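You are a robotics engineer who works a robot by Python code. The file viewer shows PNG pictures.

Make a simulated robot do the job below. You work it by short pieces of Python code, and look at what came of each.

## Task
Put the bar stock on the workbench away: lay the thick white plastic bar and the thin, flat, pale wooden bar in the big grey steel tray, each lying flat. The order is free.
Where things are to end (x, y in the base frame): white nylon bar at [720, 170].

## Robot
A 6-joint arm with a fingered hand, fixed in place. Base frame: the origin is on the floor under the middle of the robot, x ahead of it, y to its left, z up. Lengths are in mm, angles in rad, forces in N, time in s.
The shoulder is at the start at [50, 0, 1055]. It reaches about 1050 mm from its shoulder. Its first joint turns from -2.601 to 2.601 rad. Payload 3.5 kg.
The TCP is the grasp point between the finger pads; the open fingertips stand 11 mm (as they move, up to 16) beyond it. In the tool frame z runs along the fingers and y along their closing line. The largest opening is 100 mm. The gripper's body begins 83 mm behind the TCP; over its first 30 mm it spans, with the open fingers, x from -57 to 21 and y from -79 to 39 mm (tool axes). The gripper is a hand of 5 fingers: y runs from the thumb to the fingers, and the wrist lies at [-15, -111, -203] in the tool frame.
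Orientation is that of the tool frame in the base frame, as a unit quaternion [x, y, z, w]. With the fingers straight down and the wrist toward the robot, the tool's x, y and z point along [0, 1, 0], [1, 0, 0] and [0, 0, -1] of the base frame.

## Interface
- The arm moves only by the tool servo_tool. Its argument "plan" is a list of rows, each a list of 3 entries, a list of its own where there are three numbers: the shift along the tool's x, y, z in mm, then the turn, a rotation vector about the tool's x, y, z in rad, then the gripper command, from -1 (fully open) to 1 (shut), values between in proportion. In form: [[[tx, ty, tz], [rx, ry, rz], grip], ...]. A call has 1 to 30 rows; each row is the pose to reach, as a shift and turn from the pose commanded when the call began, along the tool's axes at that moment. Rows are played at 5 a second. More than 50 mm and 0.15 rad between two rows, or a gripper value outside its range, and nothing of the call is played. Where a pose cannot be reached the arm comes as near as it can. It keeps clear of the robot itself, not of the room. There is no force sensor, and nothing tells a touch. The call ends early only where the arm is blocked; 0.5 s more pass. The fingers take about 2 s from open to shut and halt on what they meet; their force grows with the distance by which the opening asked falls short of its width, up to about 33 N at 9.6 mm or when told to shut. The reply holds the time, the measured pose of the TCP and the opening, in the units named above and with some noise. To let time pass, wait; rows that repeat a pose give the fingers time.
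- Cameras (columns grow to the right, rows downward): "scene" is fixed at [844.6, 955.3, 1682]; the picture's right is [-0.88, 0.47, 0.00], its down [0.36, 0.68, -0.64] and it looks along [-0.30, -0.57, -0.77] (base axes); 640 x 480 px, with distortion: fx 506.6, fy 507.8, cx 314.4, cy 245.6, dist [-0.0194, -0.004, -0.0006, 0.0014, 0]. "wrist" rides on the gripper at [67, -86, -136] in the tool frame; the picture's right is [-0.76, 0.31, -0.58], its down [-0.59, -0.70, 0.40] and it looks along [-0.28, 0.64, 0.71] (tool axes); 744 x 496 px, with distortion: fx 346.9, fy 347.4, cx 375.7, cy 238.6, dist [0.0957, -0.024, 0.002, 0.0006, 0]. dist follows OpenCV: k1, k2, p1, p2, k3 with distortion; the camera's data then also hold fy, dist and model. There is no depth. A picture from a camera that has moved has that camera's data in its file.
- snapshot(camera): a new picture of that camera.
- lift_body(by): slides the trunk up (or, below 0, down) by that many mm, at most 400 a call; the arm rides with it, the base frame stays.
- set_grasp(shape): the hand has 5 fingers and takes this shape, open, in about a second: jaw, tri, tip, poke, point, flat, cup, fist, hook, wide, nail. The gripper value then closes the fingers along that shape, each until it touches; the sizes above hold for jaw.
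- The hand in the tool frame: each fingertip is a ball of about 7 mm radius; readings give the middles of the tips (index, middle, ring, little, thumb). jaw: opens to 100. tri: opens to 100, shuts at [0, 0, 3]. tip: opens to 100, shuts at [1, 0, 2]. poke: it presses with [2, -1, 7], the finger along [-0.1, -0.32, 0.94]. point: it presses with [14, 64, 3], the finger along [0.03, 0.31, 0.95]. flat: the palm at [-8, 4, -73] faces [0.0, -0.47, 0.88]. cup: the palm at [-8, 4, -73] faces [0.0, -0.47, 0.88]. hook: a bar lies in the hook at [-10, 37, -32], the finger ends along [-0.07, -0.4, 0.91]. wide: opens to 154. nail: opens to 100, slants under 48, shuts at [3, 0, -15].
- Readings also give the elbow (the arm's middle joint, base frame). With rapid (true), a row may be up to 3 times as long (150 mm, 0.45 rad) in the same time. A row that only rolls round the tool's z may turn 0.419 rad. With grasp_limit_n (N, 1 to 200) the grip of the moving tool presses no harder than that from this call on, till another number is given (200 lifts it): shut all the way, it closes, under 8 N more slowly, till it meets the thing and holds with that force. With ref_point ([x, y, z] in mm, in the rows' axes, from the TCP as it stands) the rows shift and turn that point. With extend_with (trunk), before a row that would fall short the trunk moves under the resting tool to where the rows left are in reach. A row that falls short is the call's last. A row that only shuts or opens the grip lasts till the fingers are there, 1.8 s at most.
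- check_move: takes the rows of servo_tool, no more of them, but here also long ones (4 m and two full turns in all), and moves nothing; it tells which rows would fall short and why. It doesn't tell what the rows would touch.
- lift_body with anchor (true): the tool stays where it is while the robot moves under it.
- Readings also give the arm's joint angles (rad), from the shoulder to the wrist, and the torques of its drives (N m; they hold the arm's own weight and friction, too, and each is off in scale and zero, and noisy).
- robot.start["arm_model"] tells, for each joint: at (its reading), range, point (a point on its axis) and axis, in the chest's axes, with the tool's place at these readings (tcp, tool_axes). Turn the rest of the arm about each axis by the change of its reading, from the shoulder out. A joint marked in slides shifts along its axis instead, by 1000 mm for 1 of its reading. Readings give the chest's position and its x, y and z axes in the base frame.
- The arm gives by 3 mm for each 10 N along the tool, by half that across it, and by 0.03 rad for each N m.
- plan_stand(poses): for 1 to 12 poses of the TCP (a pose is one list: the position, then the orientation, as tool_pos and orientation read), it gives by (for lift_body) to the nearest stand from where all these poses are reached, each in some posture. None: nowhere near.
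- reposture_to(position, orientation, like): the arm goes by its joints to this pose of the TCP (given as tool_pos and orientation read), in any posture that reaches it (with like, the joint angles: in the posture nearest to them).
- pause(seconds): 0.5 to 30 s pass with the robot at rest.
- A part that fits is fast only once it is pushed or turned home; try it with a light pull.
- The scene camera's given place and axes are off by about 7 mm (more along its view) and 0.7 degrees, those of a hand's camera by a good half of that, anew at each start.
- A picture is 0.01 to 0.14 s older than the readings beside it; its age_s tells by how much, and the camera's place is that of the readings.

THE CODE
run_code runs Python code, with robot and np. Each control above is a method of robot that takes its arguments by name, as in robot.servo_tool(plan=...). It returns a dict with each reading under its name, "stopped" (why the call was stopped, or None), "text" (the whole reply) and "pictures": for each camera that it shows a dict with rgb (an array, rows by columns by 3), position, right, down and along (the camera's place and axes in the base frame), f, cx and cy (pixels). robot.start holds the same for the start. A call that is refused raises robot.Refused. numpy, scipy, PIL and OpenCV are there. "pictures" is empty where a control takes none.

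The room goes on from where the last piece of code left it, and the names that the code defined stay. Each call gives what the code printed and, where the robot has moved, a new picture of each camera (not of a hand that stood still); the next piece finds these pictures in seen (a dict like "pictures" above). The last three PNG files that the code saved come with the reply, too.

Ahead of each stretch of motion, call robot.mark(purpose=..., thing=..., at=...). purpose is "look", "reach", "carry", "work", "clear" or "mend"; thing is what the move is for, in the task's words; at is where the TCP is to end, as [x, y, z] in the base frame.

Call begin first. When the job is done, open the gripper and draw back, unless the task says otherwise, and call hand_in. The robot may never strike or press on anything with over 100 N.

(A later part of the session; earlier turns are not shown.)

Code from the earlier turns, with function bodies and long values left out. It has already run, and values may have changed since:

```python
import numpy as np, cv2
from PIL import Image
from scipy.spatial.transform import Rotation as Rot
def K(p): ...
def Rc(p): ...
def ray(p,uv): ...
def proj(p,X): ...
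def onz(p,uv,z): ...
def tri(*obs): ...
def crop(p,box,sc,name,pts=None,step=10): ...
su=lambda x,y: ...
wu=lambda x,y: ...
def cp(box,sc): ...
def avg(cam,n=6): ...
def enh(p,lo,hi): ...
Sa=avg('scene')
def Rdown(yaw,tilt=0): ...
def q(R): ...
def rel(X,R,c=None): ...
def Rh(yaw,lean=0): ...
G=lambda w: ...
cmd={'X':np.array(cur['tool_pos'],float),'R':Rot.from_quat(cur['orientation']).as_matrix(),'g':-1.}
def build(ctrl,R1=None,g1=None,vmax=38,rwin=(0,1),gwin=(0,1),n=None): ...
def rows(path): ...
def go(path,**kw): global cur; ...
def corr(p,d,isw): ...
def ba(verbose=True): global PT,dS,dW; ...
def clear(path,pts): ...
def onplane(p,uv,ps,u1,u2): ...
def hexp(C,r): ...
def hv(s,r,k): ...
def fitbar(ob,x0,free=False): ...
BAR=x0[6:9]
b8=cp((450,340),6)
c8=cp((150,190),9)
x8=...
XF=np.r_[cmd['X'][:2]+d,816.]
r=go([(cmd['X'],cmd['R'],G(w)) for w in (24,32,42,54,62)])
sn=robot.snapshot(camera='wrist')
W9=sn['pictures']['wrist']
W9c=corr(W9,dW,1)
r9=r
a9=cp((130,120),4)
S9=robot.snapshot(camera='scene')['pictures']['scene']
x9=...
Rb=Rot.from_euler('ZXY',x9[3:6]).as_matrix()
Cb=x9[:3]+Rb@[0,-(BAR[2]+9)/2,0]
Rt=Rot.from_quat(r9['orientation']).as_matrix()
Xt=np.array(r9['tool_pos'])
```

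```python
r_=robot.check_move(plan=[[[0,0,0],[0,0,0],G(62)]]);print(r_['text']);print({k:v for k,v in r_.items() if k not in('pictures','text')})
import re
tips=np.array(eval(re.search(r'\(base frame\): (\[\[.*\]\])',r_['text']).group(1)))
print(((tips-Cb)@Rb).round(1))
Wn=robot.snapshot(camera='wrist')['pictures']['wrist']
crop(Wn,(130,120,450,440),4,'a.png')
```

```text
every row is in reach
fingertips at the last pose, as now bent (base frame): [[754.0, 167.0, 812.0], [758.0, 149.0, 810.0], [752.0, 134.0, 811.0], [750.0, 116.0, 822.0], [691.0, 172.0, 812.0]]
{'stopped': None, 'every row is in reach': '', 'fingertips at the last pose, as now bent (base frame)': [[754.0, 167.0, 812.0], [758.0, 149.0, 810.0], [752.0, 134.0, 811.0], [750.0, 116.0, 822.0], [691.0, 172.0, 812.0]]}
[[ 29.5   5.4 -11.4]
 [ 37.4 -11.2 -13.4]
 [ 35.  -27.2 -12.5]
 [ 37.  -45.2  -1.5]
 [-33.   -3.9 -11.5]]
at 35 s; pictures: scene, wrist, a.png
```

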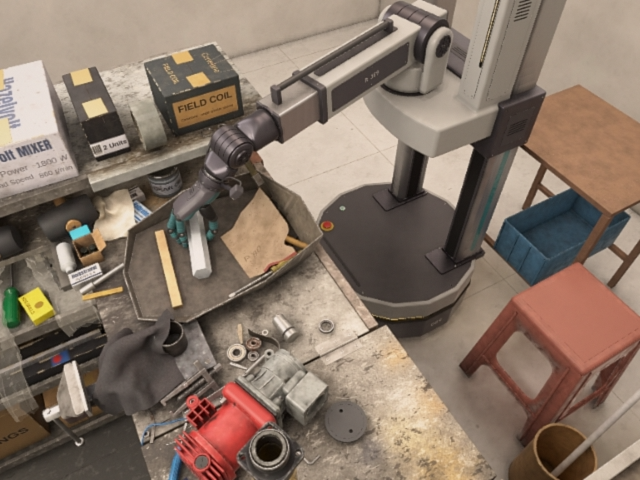

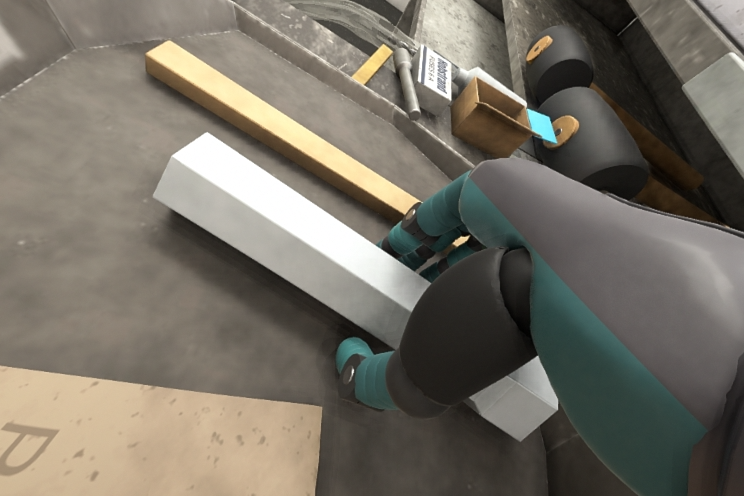

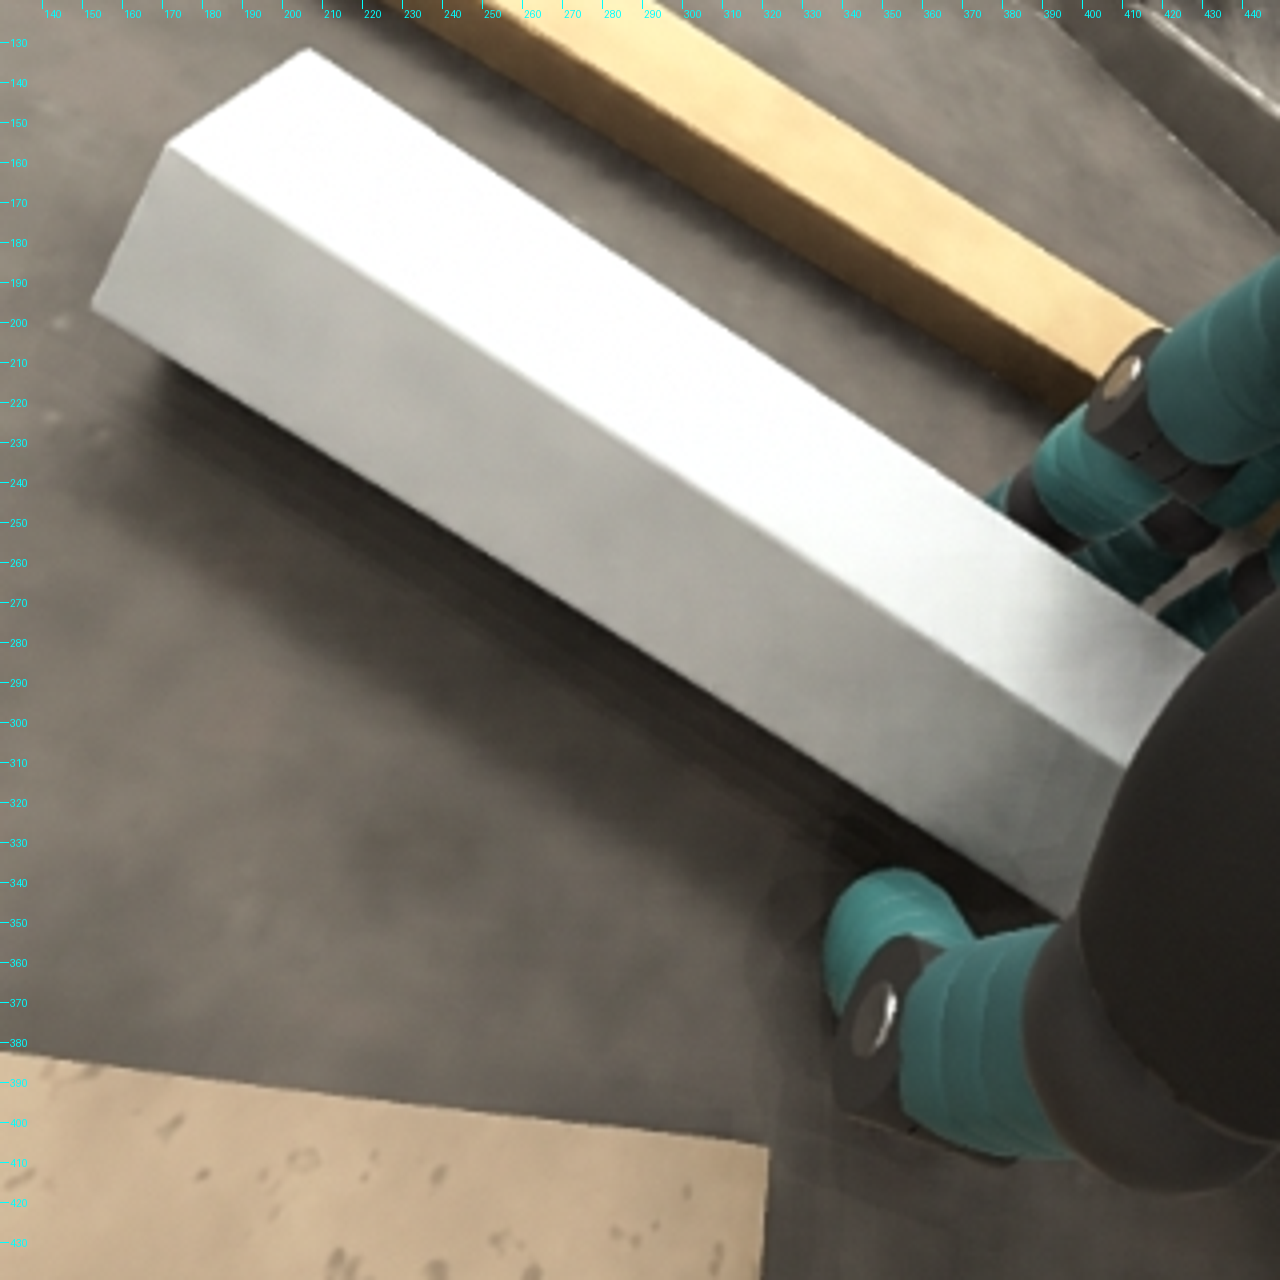

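```python
X=cmd['X'].copy();R_=cmd['R']
first=[(X,R_,G(80))]
g_old=cmd['g'];cmd['g']=G(80)
p2=build([[X[0],X[1],910],[X[0]-5,X[1]+10,975],[655,250,1005]],None,-1.,gwin=(.4,.9))
cmd['g']=g_old
path=first+p2
t=robot.check_move(plan=rows(path))['text'];print(t)
if t.startswith('every'):
    robot.mark(purpose='clear',thing='thick white plastic bar',at=[655,250,1005])
    r=go(path)
```

```text
every row is in reach
fingertips at the last pose, as now bent (base frame): [[690.0, 250.0, 1001.0], [694.0, 232.0, 999.0], [688.0, 217.0, 1000.0], [686.0, 199.0, 1011.0], [627.0, 256.0, 1001.0]]
time: 37.6
tool_pos: [654.7, 250.1, 1004.6]
orientation: [0.766, 0.639, 0.058, -0.046]
opening: 100.2
shape: jaw
fingertips: [[6.3, 56.2, 0.1], [-10.8, 57.3, 3.9], [-28.0, 57.7, -0.2], [-43.3, 54.2, -21.3], [0.7, -58.8, 3.0]]
joint angles: [-0.429, 1.84, 0.0, 0.077, -0.265, -1.232, 0.668]
joint torques: [-0.02, 16.51, -0.6, 7.55, -0.18, 0.66, -0.04]
elbow: [450.7, 187.0, 1178.1]
joints allow a turn about the tool's z of: [1.396, -1.571]
trunk travel left (down, up): [-550.0, 160.0]
chest position: [0.0, 2.2, 1053.9]
chest axes: [[1.0, -0.0001, 0.0007], [0.0001, 1.0, -0.0012], [-0.0007, 0.0012, 1.0]]
cmd [ 655.  250. 1005.] rot err [-0.0025 -0.0033 -0.0006]
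at 38 s; pictures: scene, wrist
```

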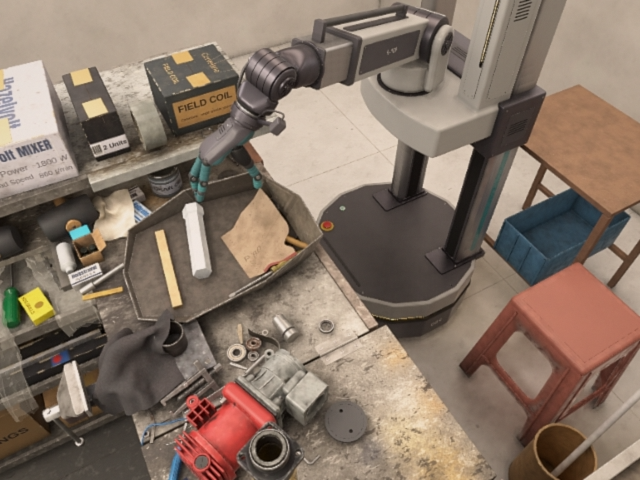

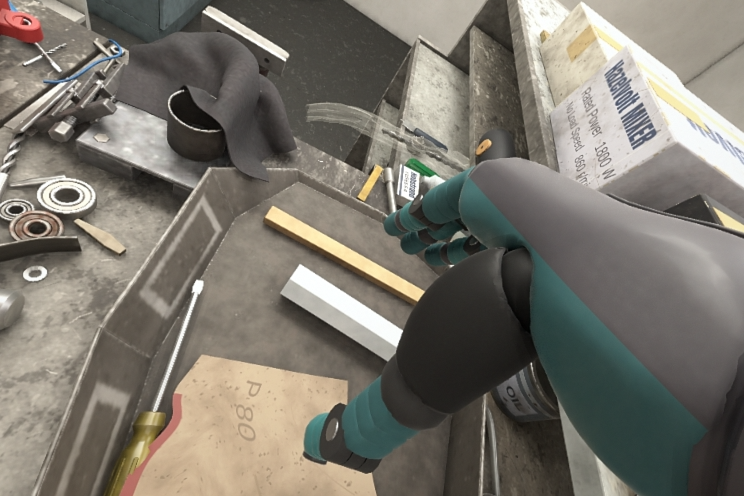

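```python
Sf=avg('scene');Wf=avg('wrist',3);Sfc=corr(Sf,dS,0);Wfc=corr(Wf,dW,1)
Sf8=enh(Sf,0,255)
xf=fitbar([(Wfc,(289.5,279),(0,2)),(Wfc,(280,293.5),(0,3)),(Wfc,(300,264),(0,1)),(Sfc,c8(503,701),(0,2)),(Sfc,c8(560,730),(0,3)),(Sfc,c8(415,722),(0,1)),(Sfc,c8(386,771),(0,0)),(W9c,b8(424,614),(1,3)),(W9c,b8(650,420),(1,2))],x9)
Rb=Rot.from_euler('ZXY',xf[3:6]).as_matrix();print(xf.round(3),'centre',(xf[:3]+Rb@[0,-100,0]).round(1))
pts=[xf[:3]+Rb@hv(0,BAR[0],k) for k in range(6)]+[xf[:3]+Rb@hv(-BAR[2],BAR[1],k) for k in range(4)]
crop(Sf8,(110,160,330,340),6,'a.png',pts=proj(Sfc,pts))
d=np.abs(Sf['rgb']/Sf['rgb'].mean()-Sa['rgb']/Sa['rgb'].mean()).max(2)
Image.fromarray(np.clip(d*400,0,255).astype(np.uint8)).resize((1280,960)).save('b.png')
```

```text
res [ 0.2 -0.3  0.7 -0.6 -0.1  0.4  0.4  0.4 -0.2  0.8  0.9 -0.2  0.8 -0.3
  0.1  0.1 -0.1 -0.1]
[ 7.49352e+02  2.67058e+02  8.16198e+02 -2.48000e-01 -5.60000e-02
 -1.30000e-02] centre [724.9 170.3 821.8]
at 38 s; pictures: a.png, b.png
```

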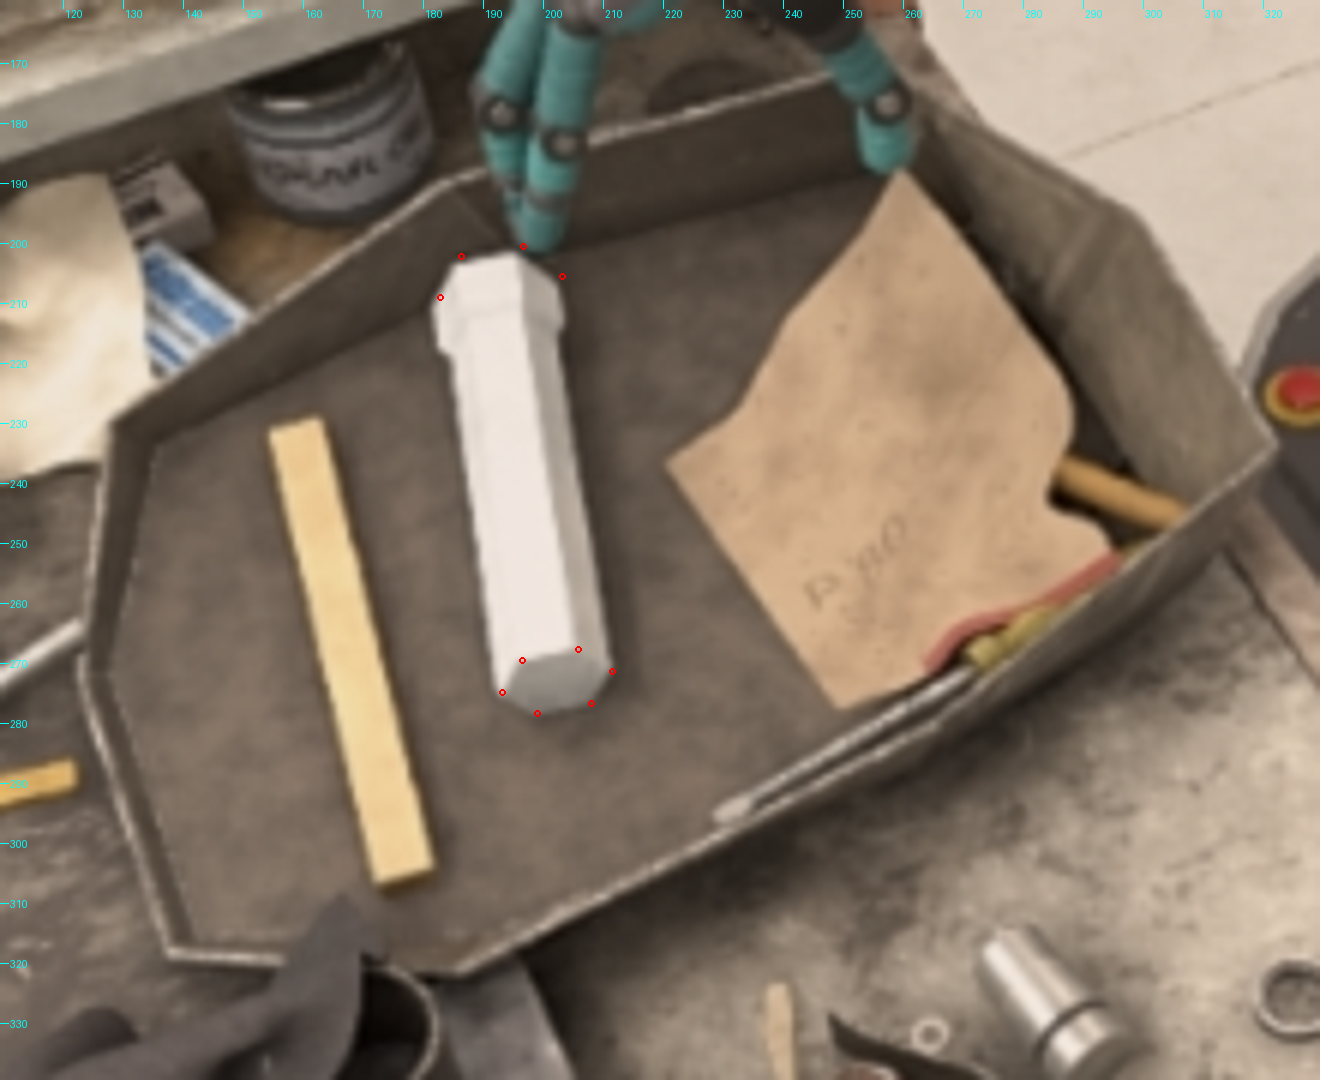

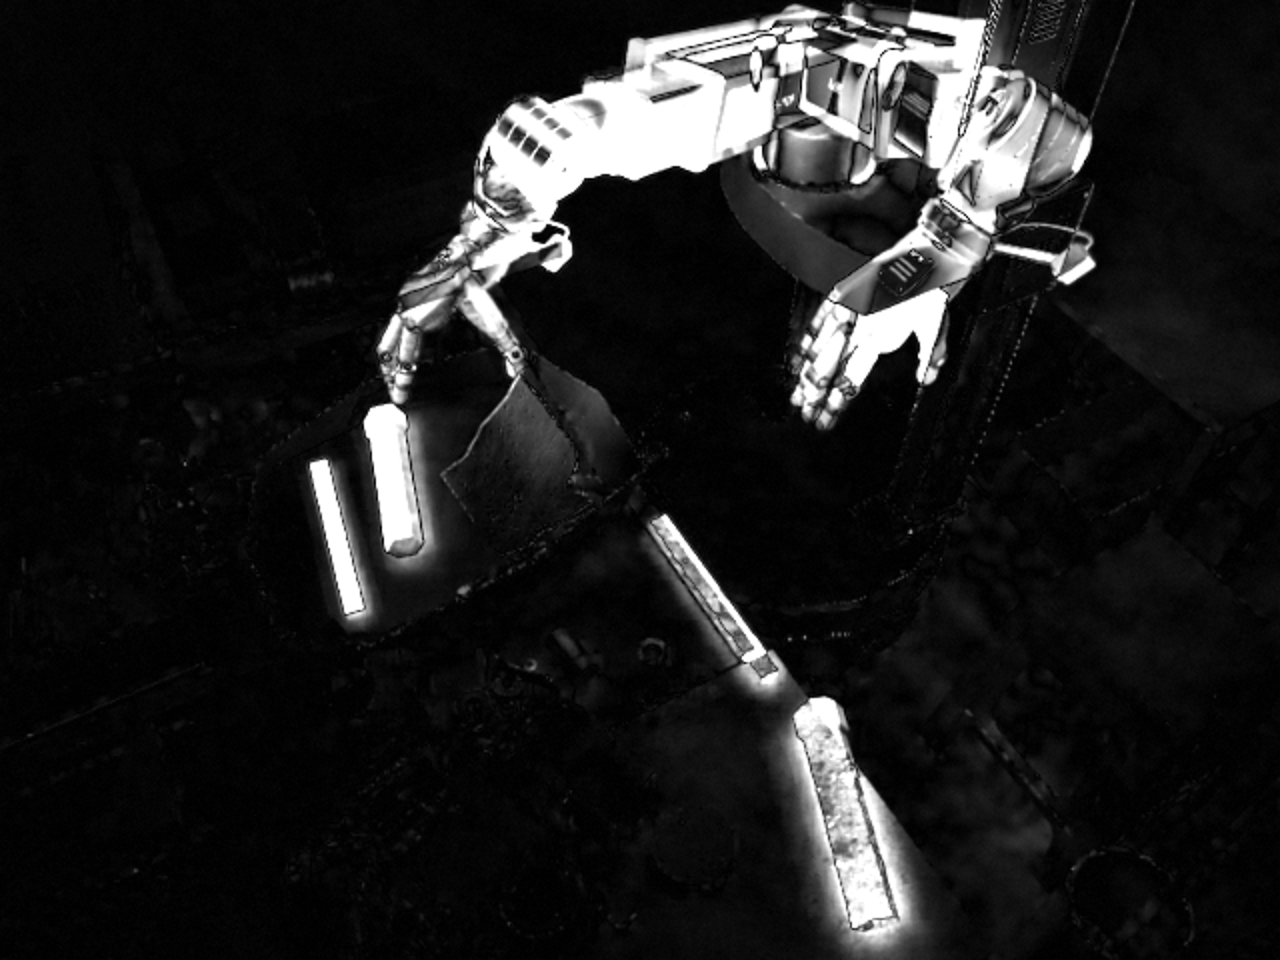

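Request:
hand_in()

```text
Handed in.
```

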